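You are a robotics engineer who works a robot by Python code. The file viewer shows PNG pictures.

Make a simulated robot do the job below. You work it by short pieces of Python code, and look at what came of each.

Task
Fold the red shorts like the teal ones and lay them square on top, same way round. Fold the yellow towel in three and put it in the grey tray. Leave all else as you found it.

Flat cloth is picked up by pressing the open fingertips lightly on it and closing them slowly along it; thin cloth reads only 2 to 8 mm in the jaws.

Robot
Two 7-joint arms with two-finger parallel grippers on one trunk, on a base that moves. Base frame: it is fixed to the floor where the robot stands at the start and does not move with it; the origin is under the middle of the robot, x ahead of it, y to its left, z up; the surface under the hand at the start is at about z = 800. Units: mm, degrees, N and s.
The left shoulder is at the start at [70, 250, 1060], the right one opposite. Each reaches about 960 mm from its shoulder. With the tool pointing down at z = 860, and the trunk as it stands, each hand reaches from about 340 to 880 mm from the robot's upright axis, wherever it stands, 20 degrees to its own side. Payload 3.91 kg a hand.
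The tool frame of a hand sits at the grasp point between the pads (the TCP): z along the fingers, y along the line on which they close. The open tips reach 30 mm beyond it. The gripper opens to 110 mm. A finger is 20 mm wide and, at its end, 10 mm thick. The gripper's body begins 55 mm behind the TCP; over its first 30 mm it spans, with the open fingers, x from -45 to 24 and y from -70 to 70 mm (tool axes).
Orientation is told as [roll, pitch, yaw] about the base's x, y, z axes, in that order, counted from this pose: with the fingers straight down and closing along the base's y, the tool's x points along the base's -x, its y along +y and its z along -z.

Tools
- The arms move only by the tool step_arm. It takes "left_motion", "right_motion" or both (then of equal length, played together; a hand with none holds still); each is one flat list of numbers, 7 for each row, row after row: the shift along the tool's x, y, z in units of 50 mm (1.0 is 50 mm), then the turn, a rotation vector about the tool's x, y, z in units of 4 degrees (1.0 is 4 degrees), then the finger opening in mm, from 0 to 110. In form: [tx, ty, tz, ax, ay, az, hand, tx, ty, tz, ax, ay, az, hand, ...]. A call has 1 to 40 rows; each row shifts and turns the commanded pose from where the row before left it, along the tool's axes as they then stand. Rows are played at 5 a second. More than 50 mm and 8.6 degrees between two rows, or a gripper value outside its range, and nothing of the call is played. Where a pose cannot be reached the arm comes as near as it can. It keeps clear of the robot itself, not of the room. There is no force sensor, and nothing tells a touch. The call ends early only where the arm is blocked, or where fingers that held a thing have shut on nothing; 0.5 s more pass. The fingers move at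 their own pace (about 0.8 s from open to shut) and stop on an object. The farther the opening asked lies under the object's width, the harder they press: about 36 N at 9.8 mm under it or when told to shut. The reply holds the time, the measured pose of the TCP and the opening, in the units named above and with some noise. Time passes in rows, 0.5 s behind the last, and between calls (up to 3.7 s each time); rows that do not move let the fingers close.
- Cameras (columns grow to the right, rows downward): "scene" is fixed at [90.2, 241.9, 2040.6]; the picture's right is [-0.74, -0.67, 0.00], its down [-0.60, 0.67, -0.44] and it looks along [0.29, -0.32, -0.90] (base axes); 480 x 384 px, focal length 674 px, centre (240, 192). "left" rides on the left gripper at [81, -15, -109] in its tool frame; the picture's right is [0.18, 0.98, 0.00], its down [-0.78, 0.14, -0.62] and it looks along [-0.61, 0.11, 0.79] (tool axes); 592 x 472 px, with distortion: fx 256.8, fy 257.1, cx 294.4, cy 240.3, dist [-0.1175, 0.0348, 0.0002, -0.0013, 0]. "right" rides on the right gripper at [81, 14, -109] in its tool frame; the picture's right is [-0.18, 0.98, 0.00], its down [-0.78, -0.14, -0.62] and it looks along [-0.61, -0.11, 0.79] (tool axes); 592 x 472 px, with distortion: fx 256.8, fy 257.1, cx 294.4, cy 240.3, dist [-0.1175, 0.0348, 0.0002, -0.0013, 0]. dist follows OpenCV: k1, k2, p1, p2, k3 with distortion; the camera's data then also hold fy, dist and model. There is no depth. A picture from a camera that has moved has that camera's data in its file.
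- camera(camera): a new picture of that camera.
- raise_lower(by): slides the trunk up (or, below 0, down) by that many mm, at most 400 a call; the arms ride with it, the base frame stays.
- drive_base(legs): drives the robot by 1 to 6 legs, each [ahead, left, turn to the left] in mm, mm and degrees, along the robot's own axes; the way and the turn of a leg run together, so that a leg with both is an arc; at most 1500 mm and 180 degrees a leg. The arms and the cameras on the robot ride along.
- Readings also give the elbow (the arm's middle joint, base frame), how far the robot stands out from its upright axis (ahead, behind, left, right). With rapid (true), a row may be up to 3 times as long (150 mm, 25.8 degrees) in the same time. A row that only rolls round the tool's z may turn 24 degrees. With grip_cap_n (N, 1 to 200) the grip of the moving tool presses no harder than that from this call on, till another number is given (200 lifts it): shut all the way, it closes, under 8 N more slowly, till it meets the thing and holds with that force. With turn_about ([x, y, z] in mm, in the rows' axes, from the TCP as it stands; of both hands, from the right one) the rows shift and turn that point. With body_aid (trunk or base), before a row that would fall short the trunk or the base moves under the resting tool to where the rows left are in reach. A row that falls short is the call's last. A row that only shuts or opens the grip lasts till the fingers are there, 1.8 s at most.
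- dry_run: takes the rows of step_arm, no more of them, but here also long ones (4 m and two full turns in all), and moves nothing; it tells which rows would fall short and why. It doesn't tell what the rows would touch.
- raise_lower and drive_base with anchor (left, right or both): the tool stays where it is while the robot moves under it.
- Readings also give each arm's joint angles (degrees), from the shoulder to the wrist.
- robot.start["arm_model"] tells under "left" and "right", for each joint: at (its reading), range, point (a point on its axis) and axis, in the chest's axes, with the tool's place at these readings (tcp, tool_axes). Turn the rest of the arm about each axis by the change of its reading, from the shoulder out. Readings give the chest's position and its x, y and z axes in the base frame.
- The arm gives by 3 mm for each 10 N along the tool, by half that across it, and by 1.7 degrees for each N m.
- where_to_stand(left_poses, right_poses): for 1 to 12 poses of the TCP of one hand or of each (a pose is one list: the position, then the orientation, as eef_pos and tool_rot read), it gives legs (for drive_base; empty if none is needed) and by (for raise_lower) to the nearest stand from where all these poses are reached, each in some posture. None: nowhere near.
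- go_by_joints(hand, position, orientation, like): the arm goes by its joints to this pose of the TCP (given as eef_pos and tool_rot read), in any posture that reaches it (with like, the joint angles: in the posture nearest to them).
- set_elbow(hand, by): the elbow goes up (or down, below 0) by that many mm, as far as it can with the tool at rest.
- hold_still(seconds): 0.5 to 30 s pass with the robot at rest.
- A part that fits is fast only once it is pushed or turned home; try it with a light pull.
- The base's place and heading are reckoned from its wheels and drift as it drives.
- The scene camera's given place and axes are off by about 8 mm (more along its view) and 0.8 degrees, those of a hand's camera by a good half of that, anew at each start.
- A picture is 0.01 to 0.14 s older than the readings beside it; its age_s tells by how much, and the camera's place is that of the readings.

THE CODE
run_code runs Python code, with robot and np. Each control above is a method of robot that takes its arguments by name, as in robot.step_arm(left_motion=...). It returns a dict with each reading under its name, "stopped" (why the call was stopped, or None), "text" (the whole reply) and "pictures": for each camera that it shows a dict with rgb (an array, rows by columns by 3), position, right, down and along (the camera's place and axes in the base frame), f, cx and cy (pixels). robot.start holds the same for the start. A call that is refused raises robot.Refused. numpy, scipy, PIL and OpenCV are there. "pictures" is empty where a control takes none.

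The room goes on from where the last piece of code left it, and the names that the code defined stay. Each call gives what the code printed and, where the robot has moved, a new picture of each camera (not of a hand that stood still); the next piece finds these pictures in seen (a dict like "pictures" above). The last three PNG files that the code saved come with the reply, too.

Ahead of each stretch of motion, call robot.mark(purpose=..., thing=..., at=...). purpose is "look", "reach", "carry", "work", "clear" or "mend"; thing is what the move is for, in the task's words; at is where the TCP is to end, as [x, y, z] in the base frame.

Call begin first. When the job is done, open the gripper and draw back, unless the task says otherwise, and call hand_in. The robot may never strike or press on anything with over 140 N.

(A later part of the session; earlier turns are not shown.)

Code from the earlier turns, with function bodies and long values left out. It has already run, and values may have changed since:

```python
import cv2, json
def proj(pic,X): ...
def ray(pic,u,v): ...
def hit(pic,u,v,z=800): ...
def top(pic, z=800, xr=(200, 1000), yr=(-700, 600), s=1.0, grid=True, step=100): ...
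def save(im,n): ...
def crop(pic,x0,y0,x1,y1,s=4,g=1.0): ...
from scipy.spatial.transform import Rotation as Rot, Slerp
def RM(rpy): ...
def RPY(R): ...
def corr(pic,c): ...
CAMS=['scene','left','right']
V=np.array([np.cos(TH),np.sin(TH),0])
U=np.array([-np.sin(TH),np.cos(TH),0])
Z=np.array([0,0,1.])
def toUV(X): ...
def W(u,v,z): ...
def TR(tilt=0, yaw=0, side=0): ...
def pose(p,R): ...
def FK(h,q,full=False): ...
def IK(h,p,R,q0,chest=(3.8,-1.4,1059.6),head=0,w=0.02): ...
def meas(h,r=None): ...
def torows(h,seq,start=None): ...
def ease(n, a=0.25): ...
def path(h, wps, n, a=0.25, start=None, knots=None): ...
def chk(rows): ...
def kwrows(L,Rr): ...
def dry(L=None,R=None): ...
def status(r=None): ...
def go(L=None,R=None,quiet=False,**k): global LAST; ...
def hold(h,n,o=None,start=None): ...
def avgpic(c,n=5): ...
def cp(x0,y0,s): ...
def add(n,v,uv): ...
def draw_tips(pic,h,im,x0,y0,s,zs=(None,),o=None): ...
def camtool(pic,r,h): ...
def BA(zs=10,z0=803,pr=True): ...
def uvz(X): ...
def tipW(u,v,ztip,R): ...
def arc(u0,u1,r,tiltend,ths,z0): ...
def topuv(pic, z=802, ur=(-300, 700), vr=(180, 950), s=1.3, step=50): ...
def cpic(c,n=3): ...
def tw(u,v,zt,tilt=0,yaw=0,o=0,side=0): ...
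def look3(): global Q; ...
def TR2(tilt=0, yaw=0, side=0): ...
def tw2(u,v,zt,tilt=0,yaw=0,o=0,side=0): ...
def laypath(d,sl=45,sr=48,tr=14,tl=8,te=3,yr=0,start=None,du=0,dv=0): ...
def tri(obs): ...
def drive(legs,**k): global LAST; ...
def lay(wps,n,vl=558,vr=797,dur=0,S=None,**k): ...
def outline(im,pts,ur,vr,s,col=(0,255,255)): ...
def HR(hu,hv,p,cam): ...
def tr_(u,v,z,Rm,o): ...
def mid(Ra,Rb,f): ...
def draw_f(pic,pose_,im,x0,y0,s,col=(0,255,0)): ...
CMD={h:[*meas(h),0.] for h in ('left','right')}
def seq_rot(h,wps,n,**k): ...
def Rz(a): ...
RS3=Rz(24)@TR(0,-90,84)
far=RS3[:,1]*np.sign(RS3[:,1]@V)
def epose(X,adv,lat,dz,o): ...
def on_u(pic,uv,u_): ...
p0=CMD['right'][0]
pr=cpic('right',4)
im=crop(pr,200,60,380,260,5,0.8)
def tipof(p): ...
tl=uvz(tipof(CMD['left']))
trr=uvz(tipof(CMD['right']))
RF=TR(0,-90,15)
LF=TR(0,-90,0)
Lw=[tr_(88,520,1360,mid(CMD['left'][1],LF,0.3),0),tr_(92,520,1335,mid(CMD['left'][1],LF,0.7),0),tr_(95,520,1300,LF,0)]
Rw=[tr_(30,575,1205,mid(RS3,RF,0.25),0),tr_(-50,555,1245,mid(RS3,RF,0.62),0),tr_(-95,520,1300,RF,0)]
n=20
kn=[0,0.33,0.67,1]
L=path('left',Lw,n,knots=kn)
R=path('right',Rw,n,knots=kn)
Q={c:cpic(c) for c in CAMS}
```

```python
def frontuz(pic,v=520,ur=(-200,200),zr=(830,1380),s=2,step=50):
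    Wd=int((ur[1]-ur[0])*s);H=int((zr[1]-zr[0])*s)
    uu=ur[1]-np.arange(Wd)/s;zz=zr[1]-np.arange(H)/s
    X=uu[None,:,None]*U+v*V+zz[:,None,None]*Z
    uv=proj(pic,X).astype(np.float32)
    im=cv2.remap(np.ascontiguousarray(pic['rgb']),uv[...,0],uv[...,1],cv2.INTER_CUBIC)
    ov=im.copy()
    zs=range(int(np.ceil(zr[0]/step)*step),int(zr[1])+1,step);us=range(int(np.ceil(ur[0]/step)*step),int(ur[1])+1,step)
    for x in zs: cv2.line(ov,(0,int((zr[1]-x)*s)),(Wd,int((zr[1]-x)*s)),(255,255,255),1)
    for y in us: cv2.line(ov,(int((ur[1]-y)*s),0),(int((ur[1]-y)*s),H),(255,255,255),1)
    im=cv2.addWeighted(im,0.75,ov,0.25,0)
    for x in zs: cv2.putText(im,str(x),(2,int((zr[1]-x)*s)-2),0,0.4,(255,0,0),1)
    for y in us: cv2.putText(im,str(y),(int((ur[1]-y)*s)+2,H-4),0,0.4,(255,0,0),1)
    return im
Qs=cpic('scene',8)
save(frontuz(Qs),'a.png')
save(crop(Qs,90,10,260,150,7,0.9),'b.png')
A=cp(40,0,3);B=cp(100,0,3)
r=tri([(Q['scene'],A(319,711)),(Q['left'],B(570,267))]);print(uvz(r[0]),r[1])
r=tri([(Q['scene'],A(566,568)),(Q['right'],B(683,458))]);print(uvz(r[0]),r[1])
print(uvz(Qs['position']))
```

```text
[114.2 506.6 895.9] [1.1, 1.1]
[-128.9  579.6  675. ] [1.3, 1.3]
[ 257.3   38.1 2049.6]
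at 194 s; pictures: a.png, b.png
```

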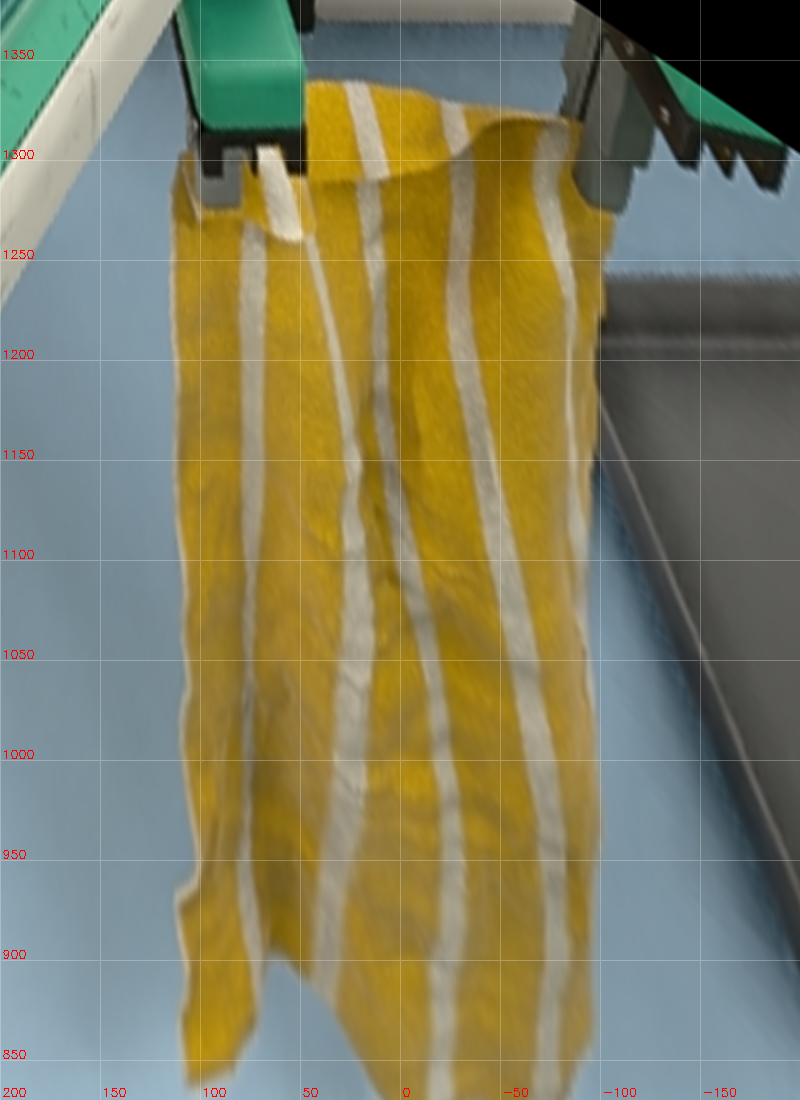

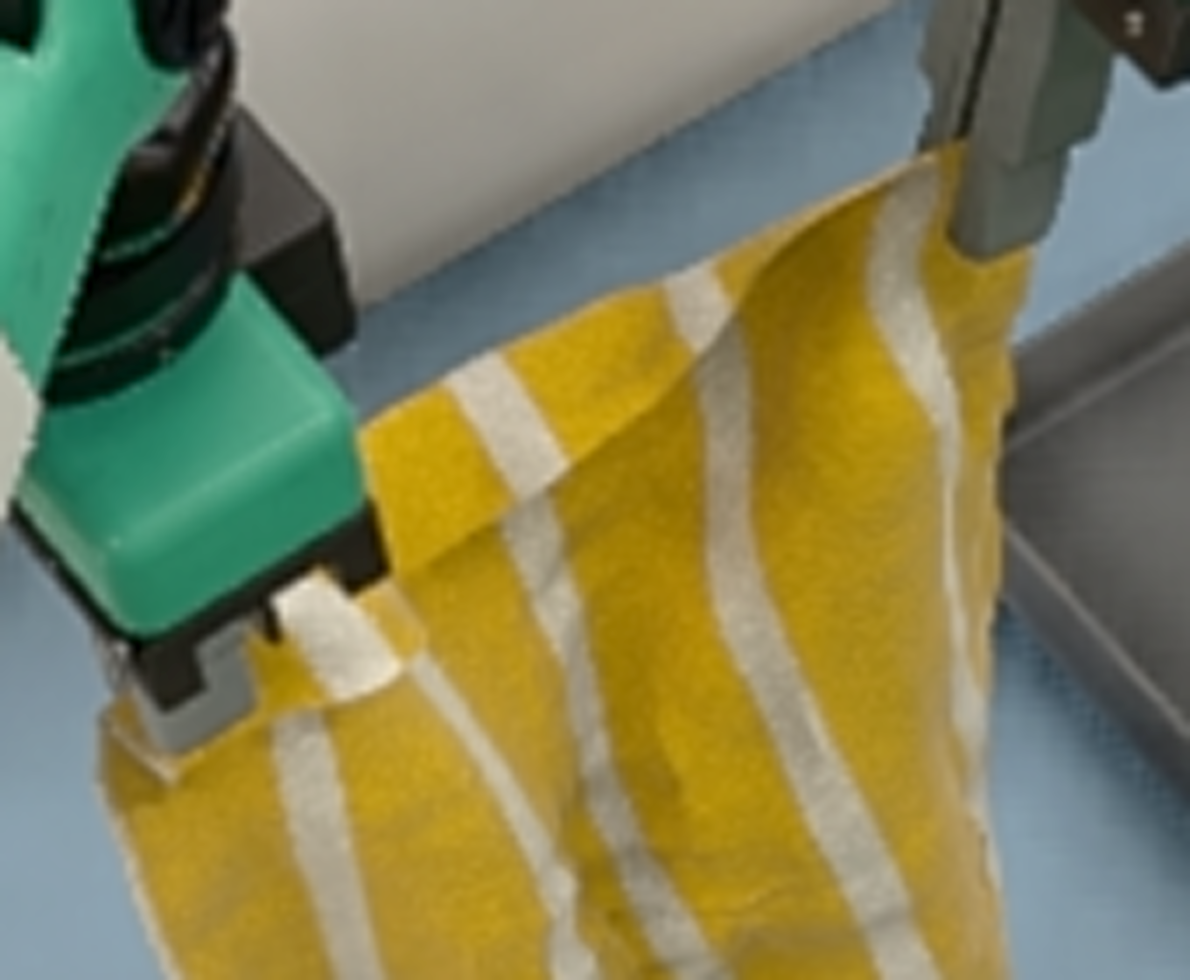

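```python
def RT(tilt,side=0): return Rot.from_rotvec(-U*np.radians(tilt)).as_matrix()@TR(0,-90,side)
L=path('left',[tr_(106,765,1240,RT(0,0),0)],16,a=0.45);R=path('right',[tr_(-120,765,1240,RT(0,15),0)],16,a=0.45)
t=robot.dry_run(**kwrows(L,R))['text'];print(t[:500])
if 'every row is in reach' in t:
    robot.mark(purpose='work',thing='yellow towel',at=[float(x) for x in R[-1][0]])
    go(L,R)
    Q={c:cpic(c) for c in CAMS}
    save(frontuz(Q['scene'],765,zr=(790,1300)),'a.png');save(crop(Q['left'],100,0,500,300,3,0.8),'b.png');save(crop(Q['right'],100,0,500,300,3,0.8),'c.png')
```

```text
every row is in reach
left uvz [ 108.   763.7 1269.9] err [-0.8  2.3 -0.1] rot err 0.5 open 2.5 q [103.3   4.5 -94.7  30.5 100.  -99.1 -74.7] elb [ 426.9  101.  1399.1]
right uvz [-127.   764.3 1267. ] err [-0.5  0.9 -2. ] rot err 0.2 open 1.9 q [102.9  20.8 -91.3  58.8 -72.   87.4 -39.4] elb [ 410. -534. 1394.]
t 198.0 stopped None chest [-25.7, -161.8, 1308.4] base [-33.8, -164.5, 0.3]
at 198 s; pictures: scene, right, left, a.png, b.png, c.png
```

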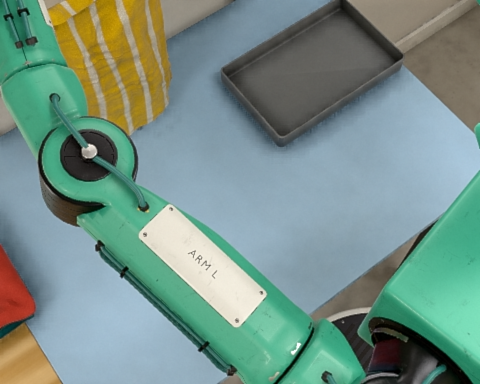

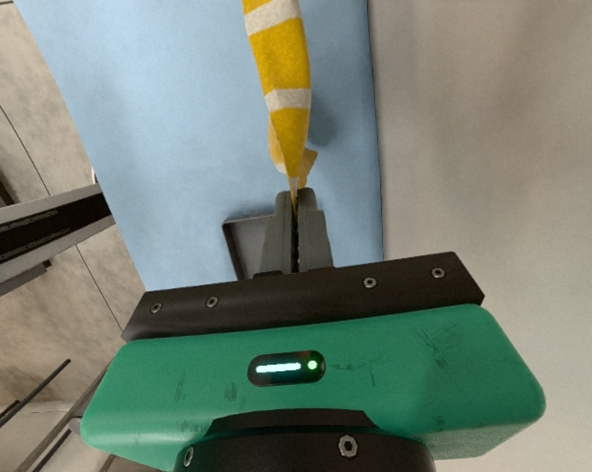

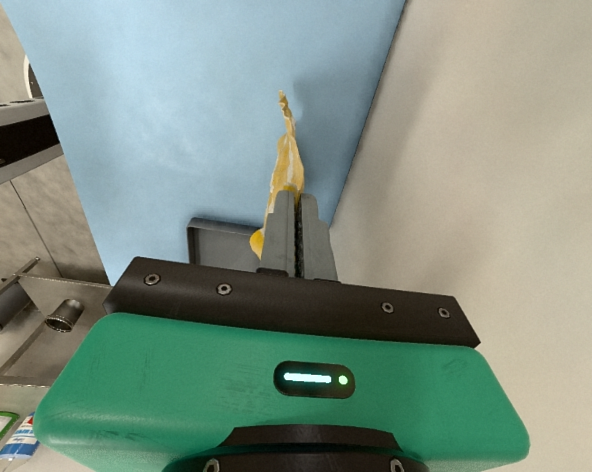

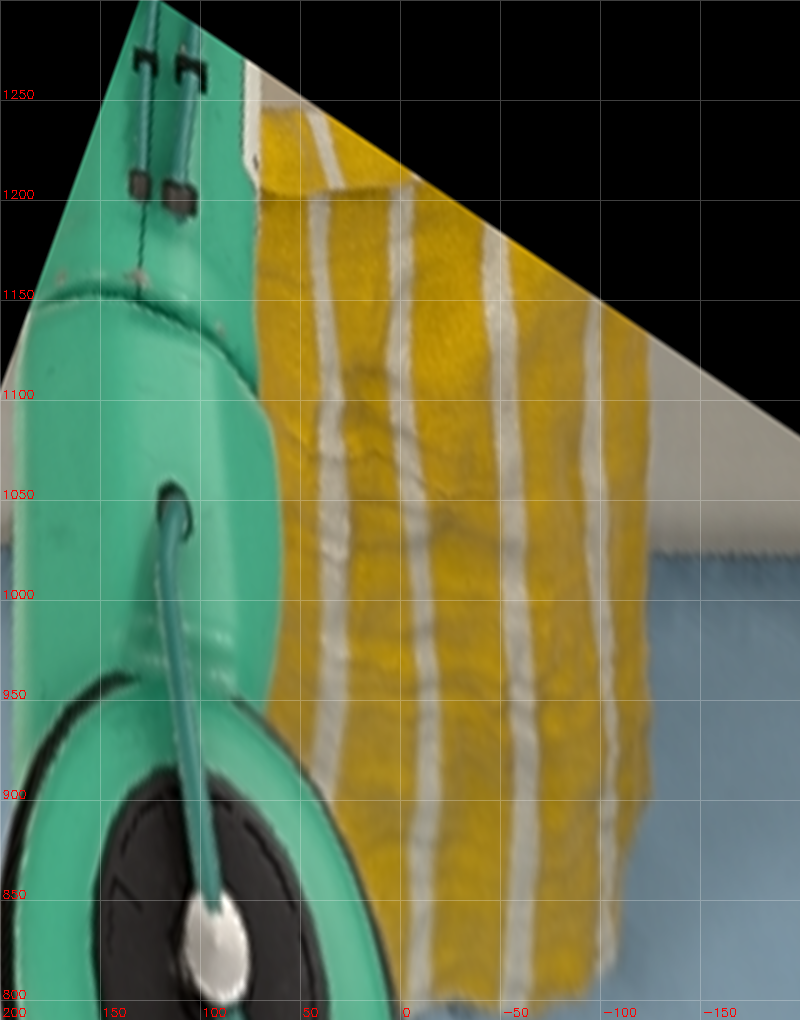

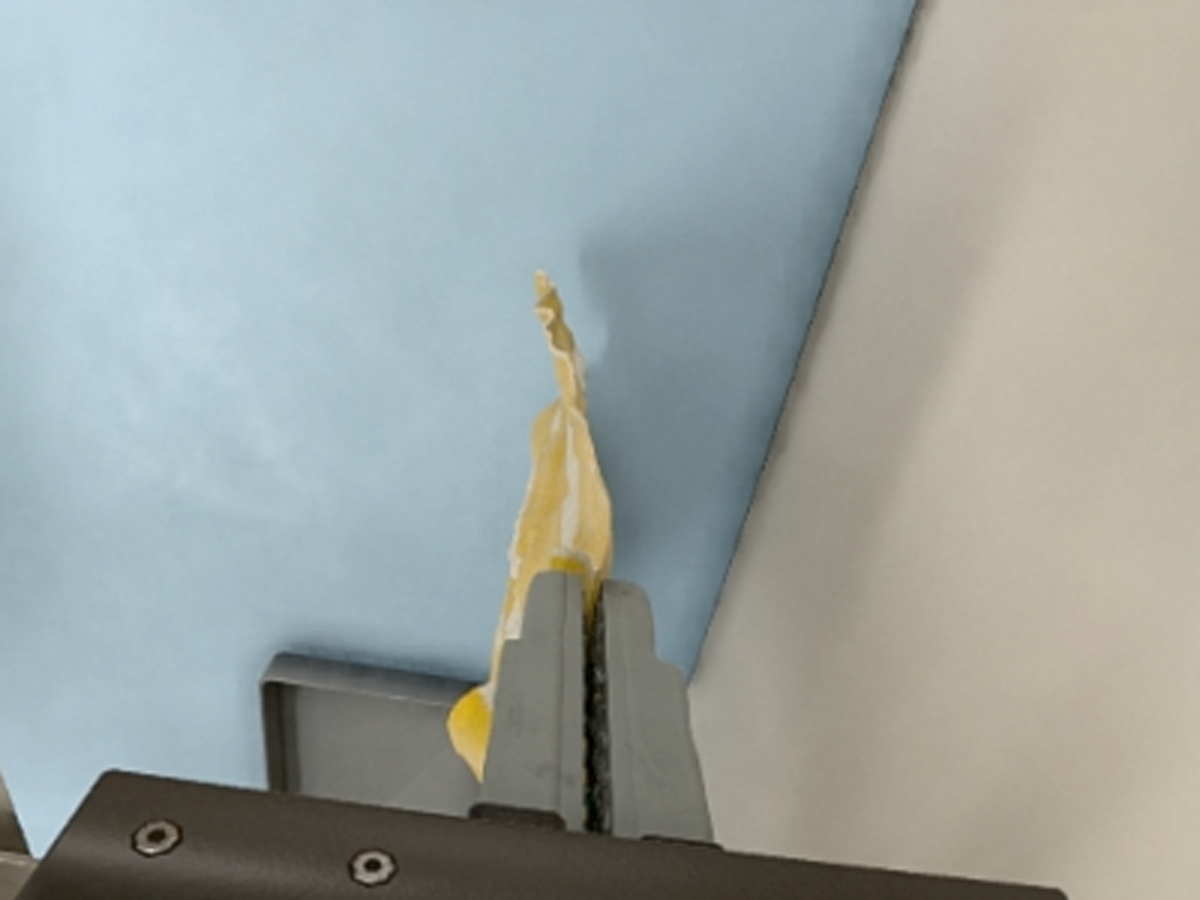

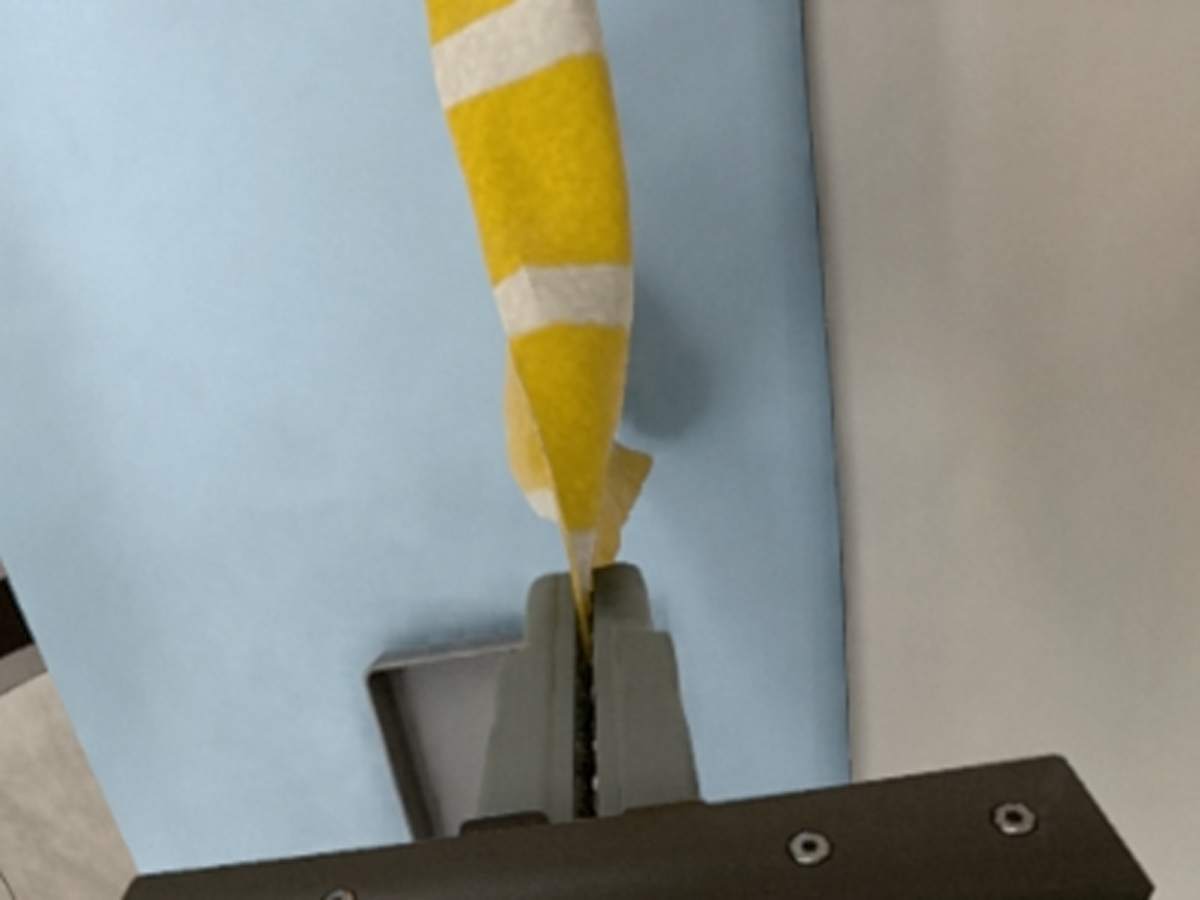

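```python
wp=[(735,1208),(680,1176),(600,1116),(500,1015),(425,930),(395,892)]
L=path('left',[tr_(107,v,z,RT(0,0),0) for v,z in wp],26,a=0.25);R=path('right',[tr_(-122,v,z,RT(0,15),0) for v,z in wp],26,a=0.25)
t=robot.dry_run(**kwrows(L,R))['text'];print(t[:500])
if 'every row is in reach' in t:
    robot.mark(purpose='work',thing='yellow towel',at=[float(x) for x in R[-1][0]])
    go(L,R)
    Q={c:cpic(c) for c in CAMS}
    save(topuv(Q['scene'],z=802,ur=(-260,260),vr=(300,850),s=2),'a.png');save(crop(Q['left'],150,0,592,330,2.6,0.8),'b.png');save(crop(Q['right'],150,0,592,330,2.6,0.8),'c.png')
```

```text
every row is in reach
left uvz [107.3 394.9 921.1] err [-0.   0.3 -0.9] rot err 0.4 open 2.5 q [  81.5   45.3 -113.4  120.1   68.3  -68.   -20.7] elb [ 326.   359.8 1256.8]
right uvz [-128.2  393.9  919.4] err [-0.8  1.7 -1.6] rot err 0.2 open 1.9 q [  77.7   30.8 -113.1  123.  -122.2   58.3   22.7] elb [ 381.8 -599.9 1225.9]
t 204.7 stopped None chest [-27.7, -161.1, 1308.6] base [-33.8, -164.5, 0.3]
at 205 s; pictures: scene, right, left, a.png, b.png, c.png
```

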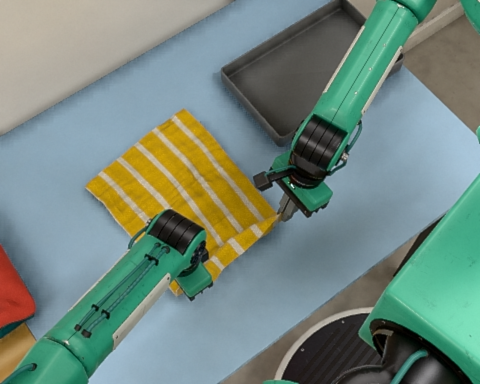

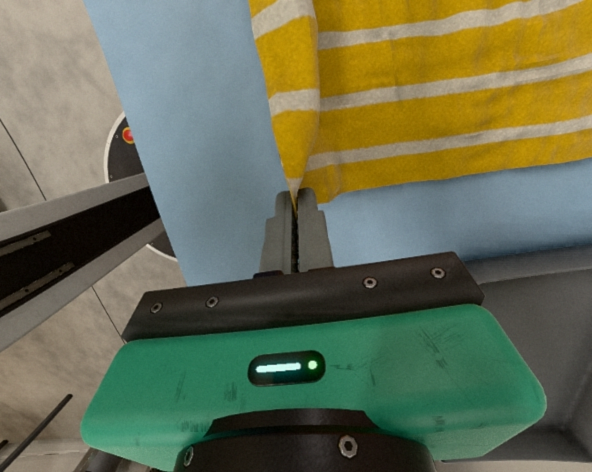

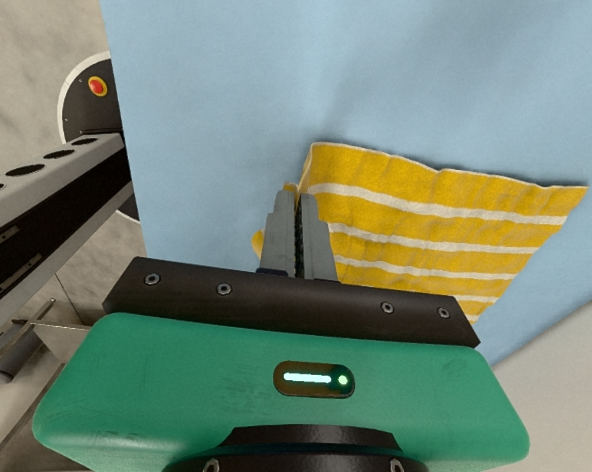

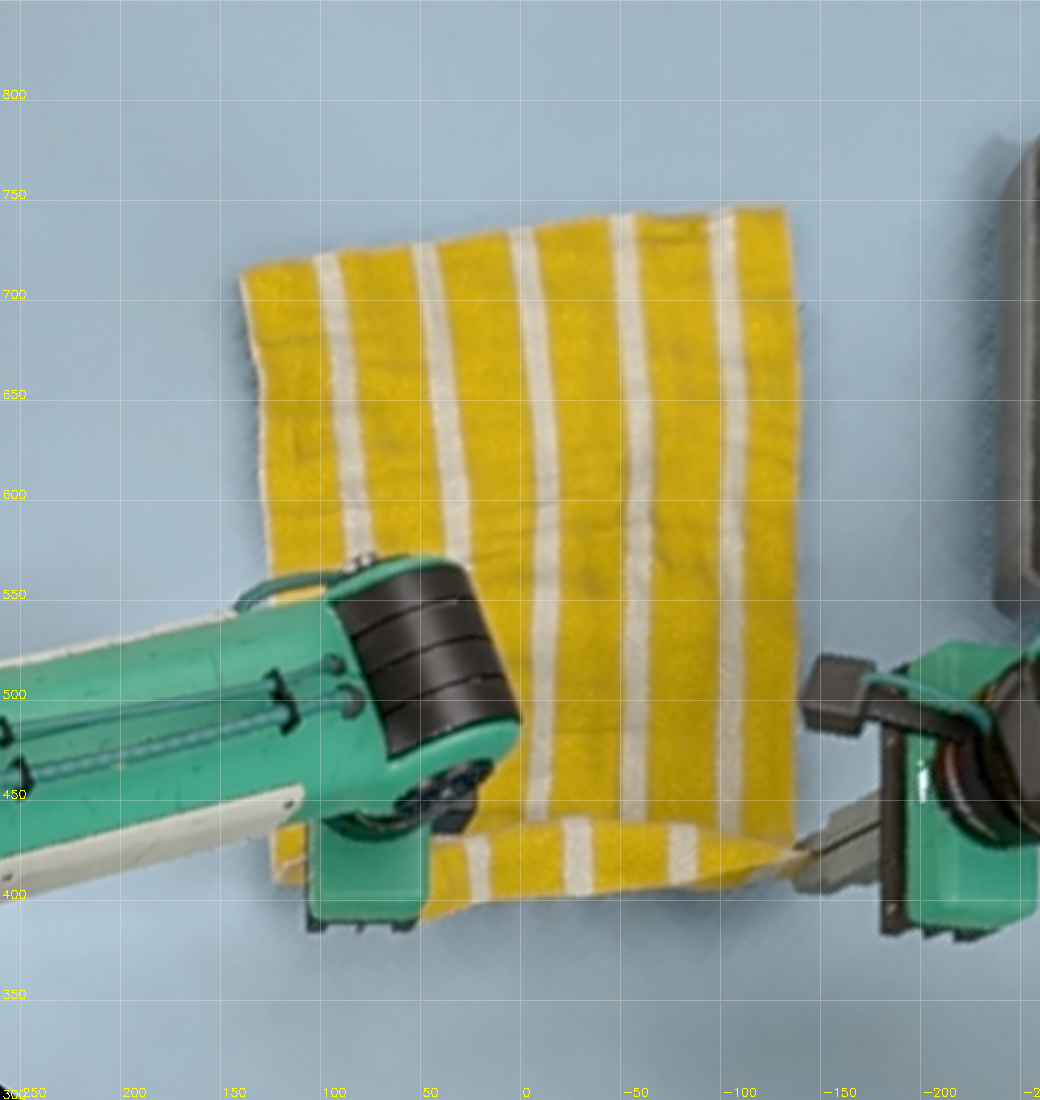

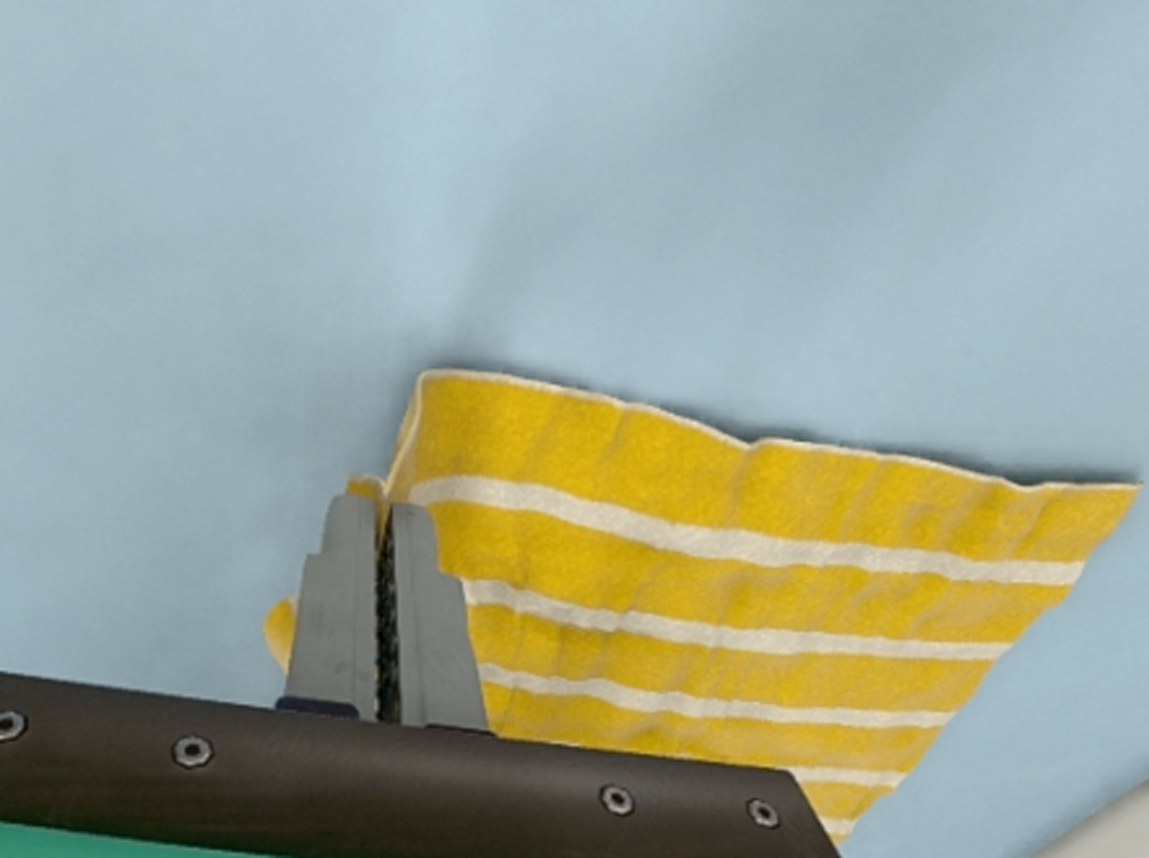

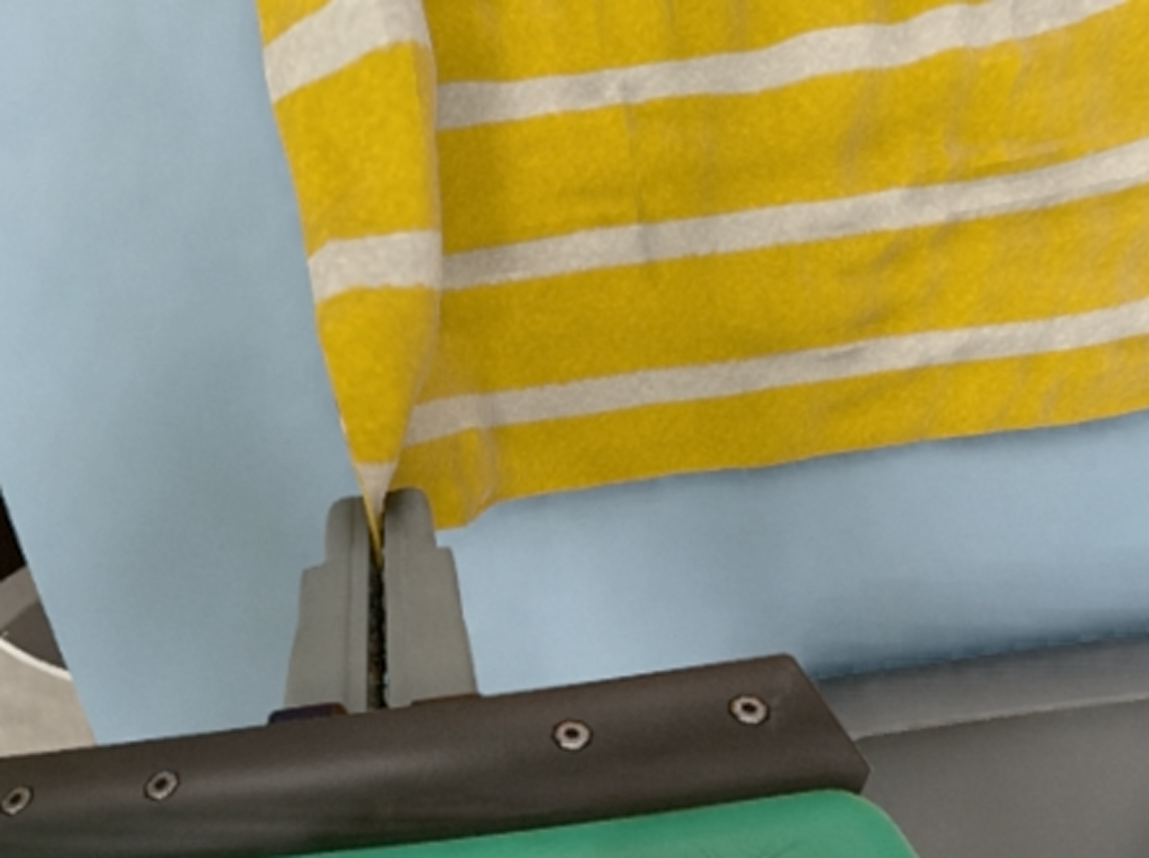

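```python
a=topuv(Q['left'],z=802,ur=(-180,180),vr=(350,780),s=1.8,step=25);b=topuv(Q['right'],z=802,ur=(-180,180),vr=(350,780),s=1.8,step=25)
save(np.hstack([a,b]),'a.png')
save(crop(Q['left'],240,120,350,290,7,0.7),'b.png')
save(crop(Q['right'],240,130,350,280,7,0.7),'c.png')
```

```text
at 205 s; pictures: a.png, b.png, c.png
```

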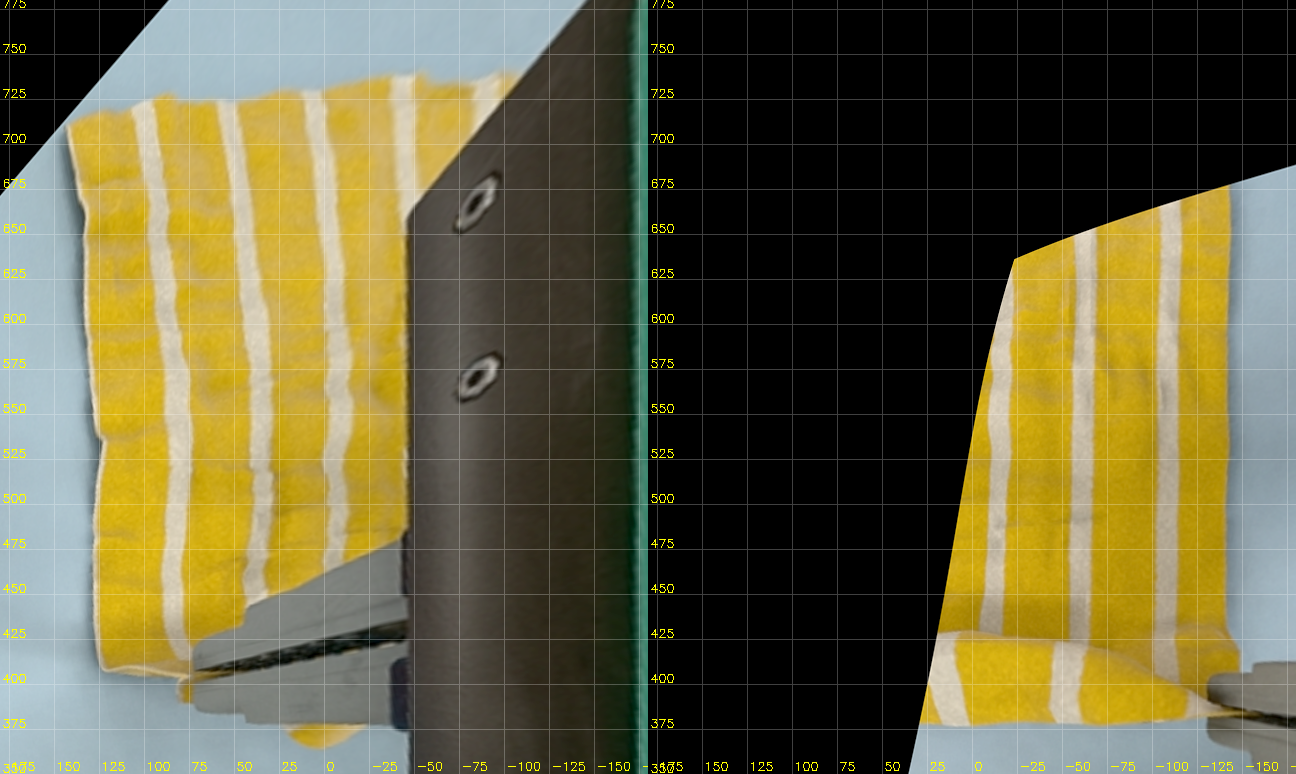

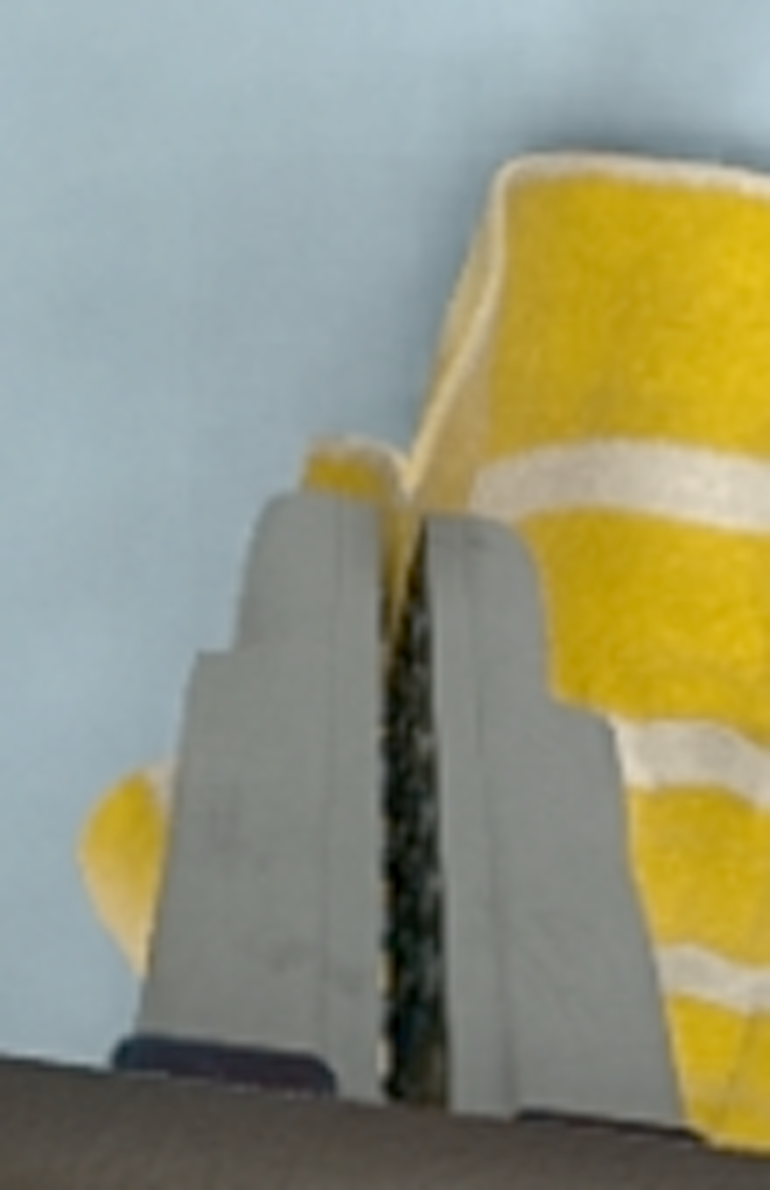

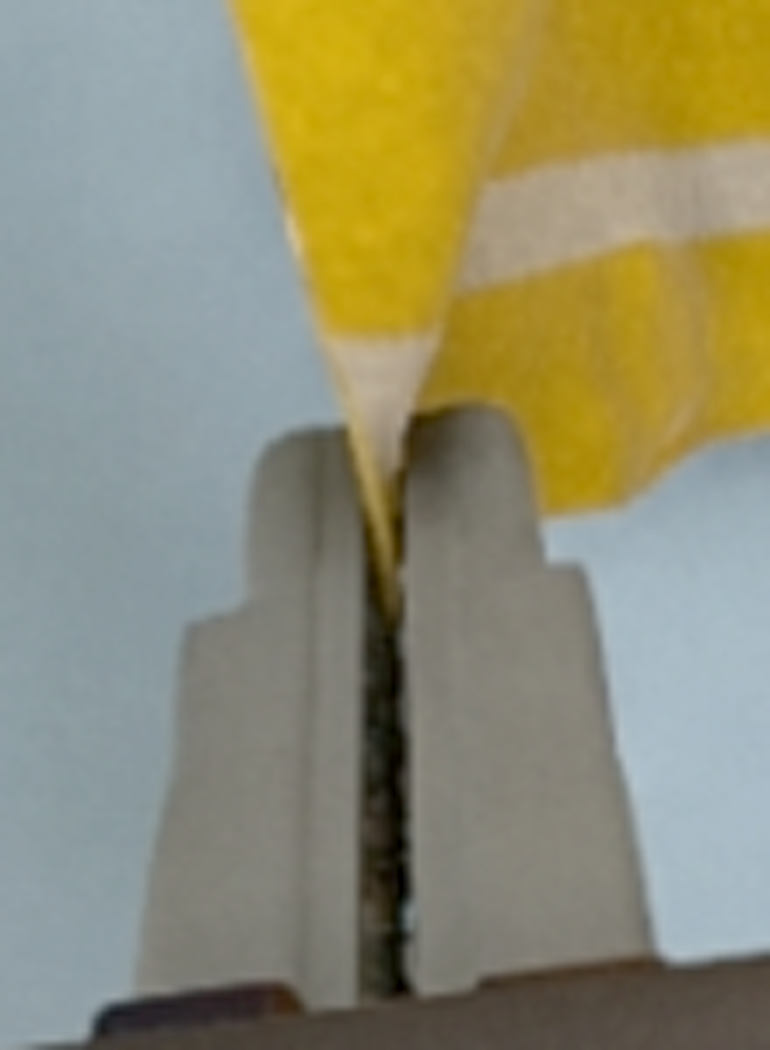

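```python
Lw=[tr_(108,432,874,RT(-14,0),0),tr_(109,473,842,RT(-30,0),0),tr_(109,501,819,RT(-40,0),0)]
Rw=[tr_(-122,450,873,RT(-16,14),0),tr_(-123,510,841,RT(-34,12),0),tr_(-123,552,820,RT(-45,10),0)]
kn=[0,.36,.72,1]
L=path('left',Lw,14,a=0.3,knots=kn);R=path('right',Rw,14,a=0.3,knots=kn)
t=robot.dry_run(**kwrows(L,R))['text'];print(t[:700])
if 'every row is in reach' in t:
    robot.mark(purpose='work',thing='yellow towel',at=[float(x) for x in R[-1][0]])
    go(L,R)
    Q={c:cpic(c) for c in CAMS}
    save(topuv(Q['scene'],z=804,ur=(-260,260),vr=(300,850),s=2),'a.png');save(crop(Q['left'],100,0,542,330,2.6,0.8),'b.png');save(crop(Q['right'],100,0,542,330,2.6,0.8),'c.png')
```

```text
every row is in reach
left uvz [108.9 520.5 840.8] err [ 0.1 -0.1 -1.2] rot err 0.3 open 2.5 q [  71.4   16.8 -109.6   56.9  107.8  -94.1  -62.4] elb [ 402.   187.1 1178.9]
right uvz [-127.8  571.6  839.3] err [-1.2  0.7 -1.6] rot err 0.4 open 1.9 q [  66.3   15.4 -101.2   52.1  -57.3   85.6  -45.2] elb [ 395.1 -497.9 1148.8]
t 208.0 stopped None chest [-26.5, -161.6, 1308.8] base [-33.8, -164.5, 0.3]
at 208 s; pictures: scene, right, left, a.png, b.png, c.png
```

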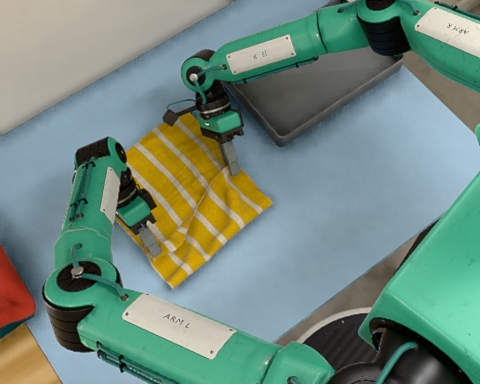

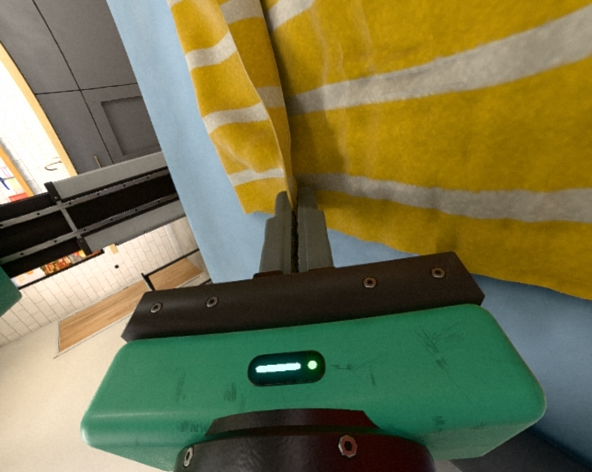

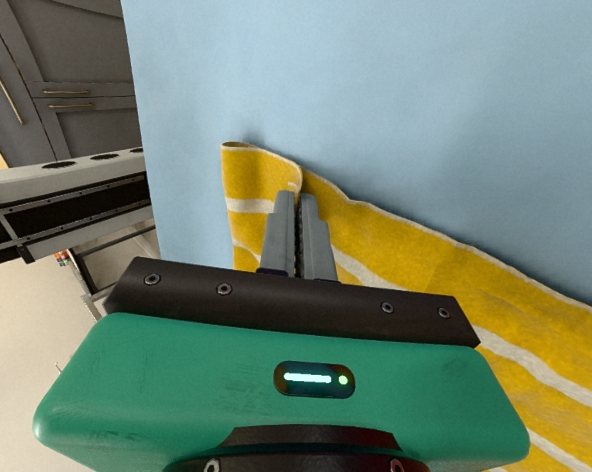

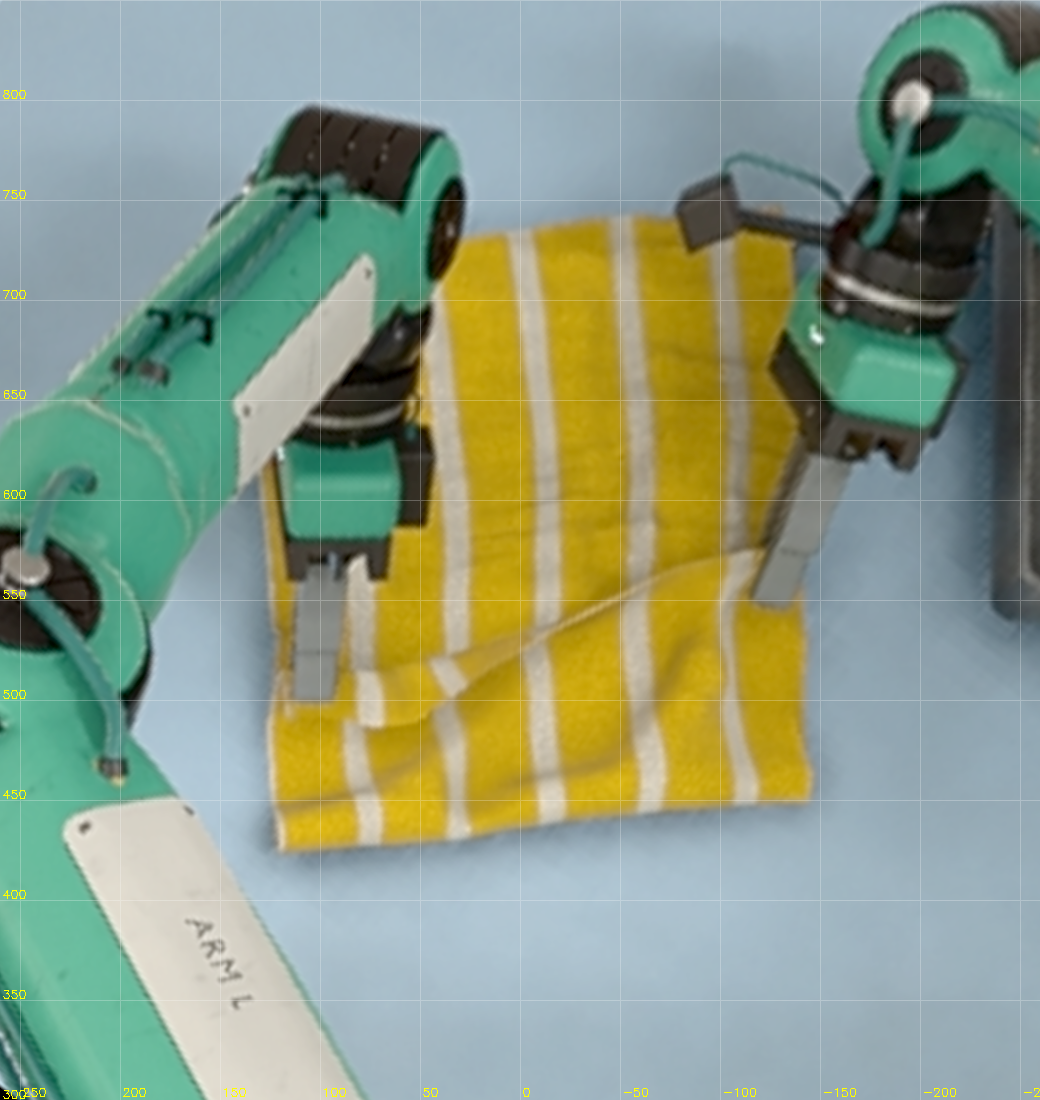

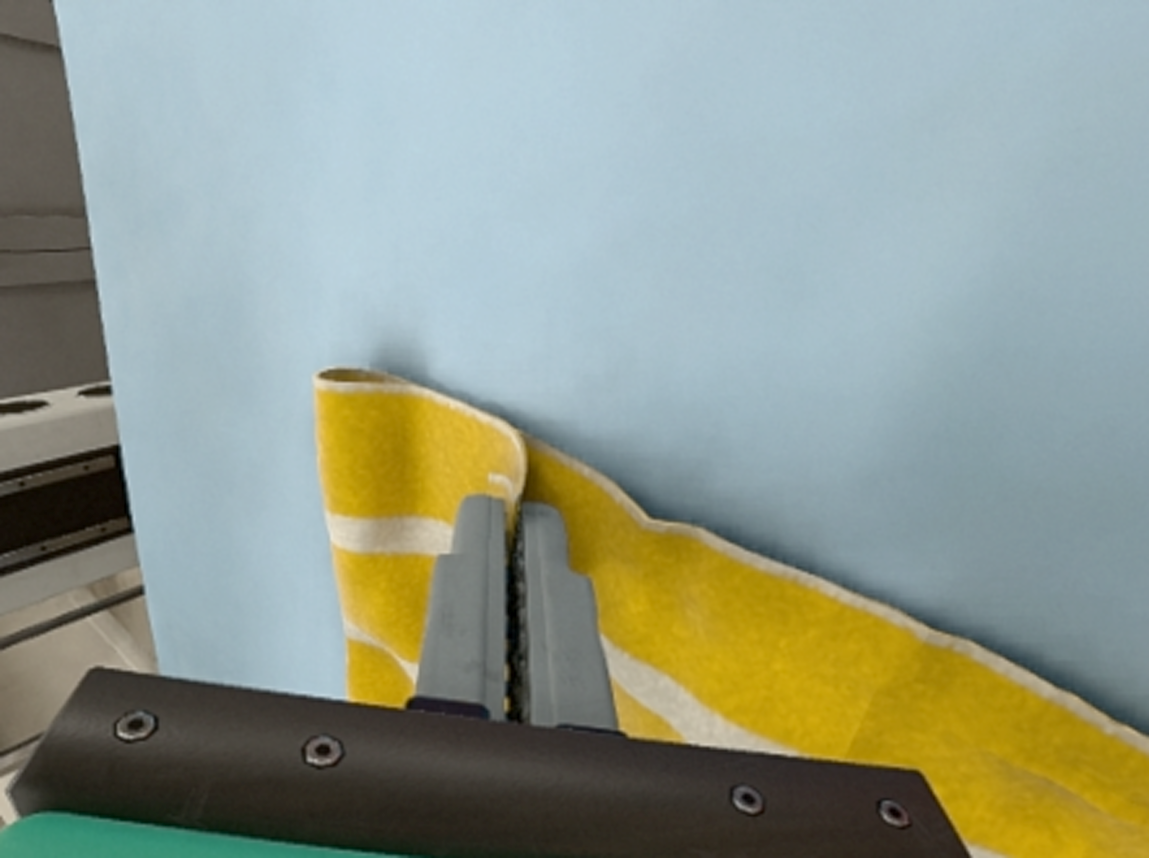

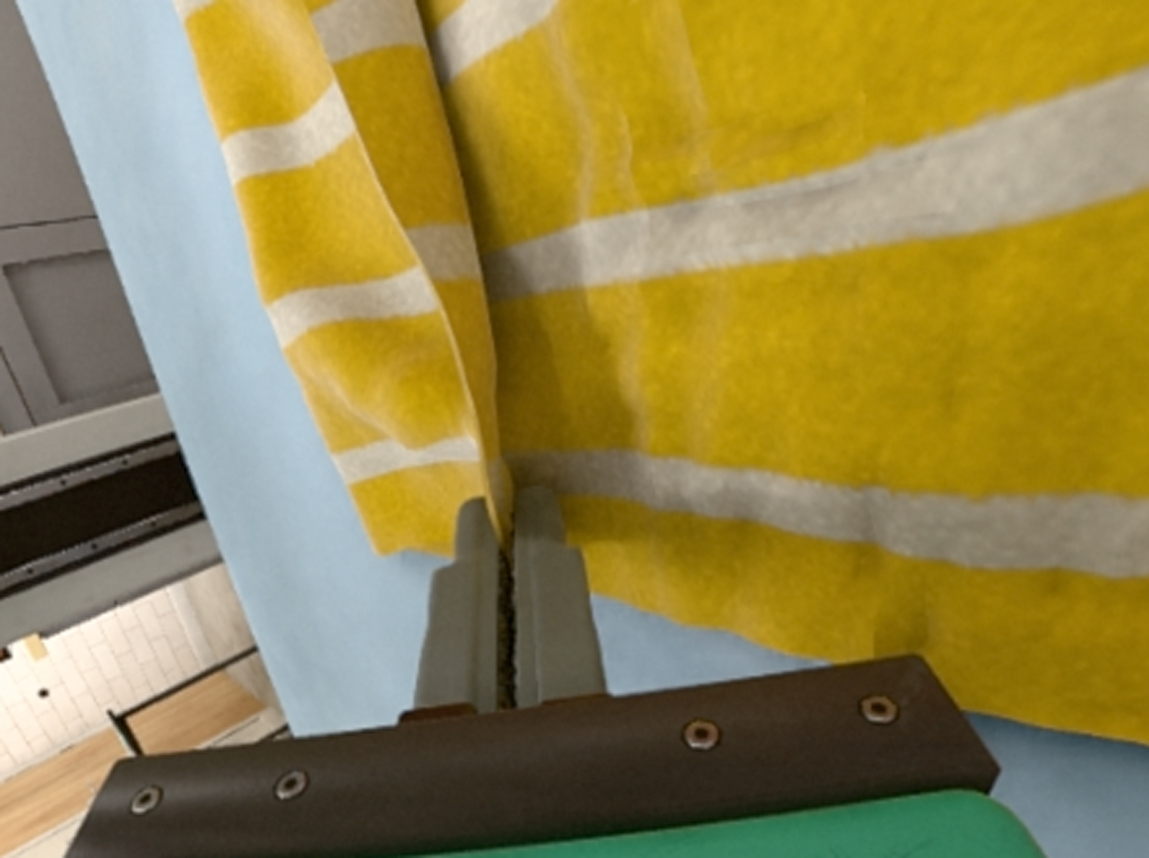

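```python
Lw=[tr_(109,502,821,RT(-40,0),18),tr_(110,535,826,RT(-38,0),22),tr_(114,600,860,RT(-22,0),30),tr_(120,670,880,RT(-5,0),36)]
Rw=[tr_(-123,553,823,RT(-45,10),16),tr_(-123,590,827,RT(-42,9),20),tr_(-121,645,860,RT(-24,6),30),tr_(-118,705,880,RT(-5,0),36)]
kn=[0,.14,.38,.7,1]
L=path('left',Lw,18,a=0.15,knots=kn);R=path('right',Rw,18,a=0.15,knots=kn)
t=robot.dry_run(**kwrows(L,R))['text'];print(t[:700])
if 'every row is in reach' in t:
    robot.mark(purpose='clear',thing='yellow towel',at=[float(x) for x in R[-1][0]])
    go(L,R)
    Q={c:cpic(c) for c in CAMS}
    save(topuv(Q['scene'],z=804,ur=(-260,260),vr=(300,850),s=2),'a.png');save(crop(Q['left'],0,0,442,330,2.6,0.8),'b.png');save(crop(Q['right'],0,0,442,330,2.6,0.8),'c.png')
```

```text
every row is in reach
left uvz [120.8 673.1 908.7] err [ 0.6  0.7 -1.2] rot err 0.4 open 36.2 q [  80.3   17.4 -106.9   56.9   95.3  -72.2  -62. ] elb [ 417.  191. 1238.]
right uvz [-117.7  707.5  908.4] err [-0.1  0.4 -1.5] rot err 0.2 open 35.5 q [  82.    13.3 -111.    57.8  -79.9   69.3  -35.4] elb [ 427.  -484.1 1247. ]
t 212.4 stopped None chest [-26.0, -161.2, 1308.4] base [-33.8, -164.5, 0.3]
at 212 s; pictures: scene, right, left, a.png, b.png, c.png
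```

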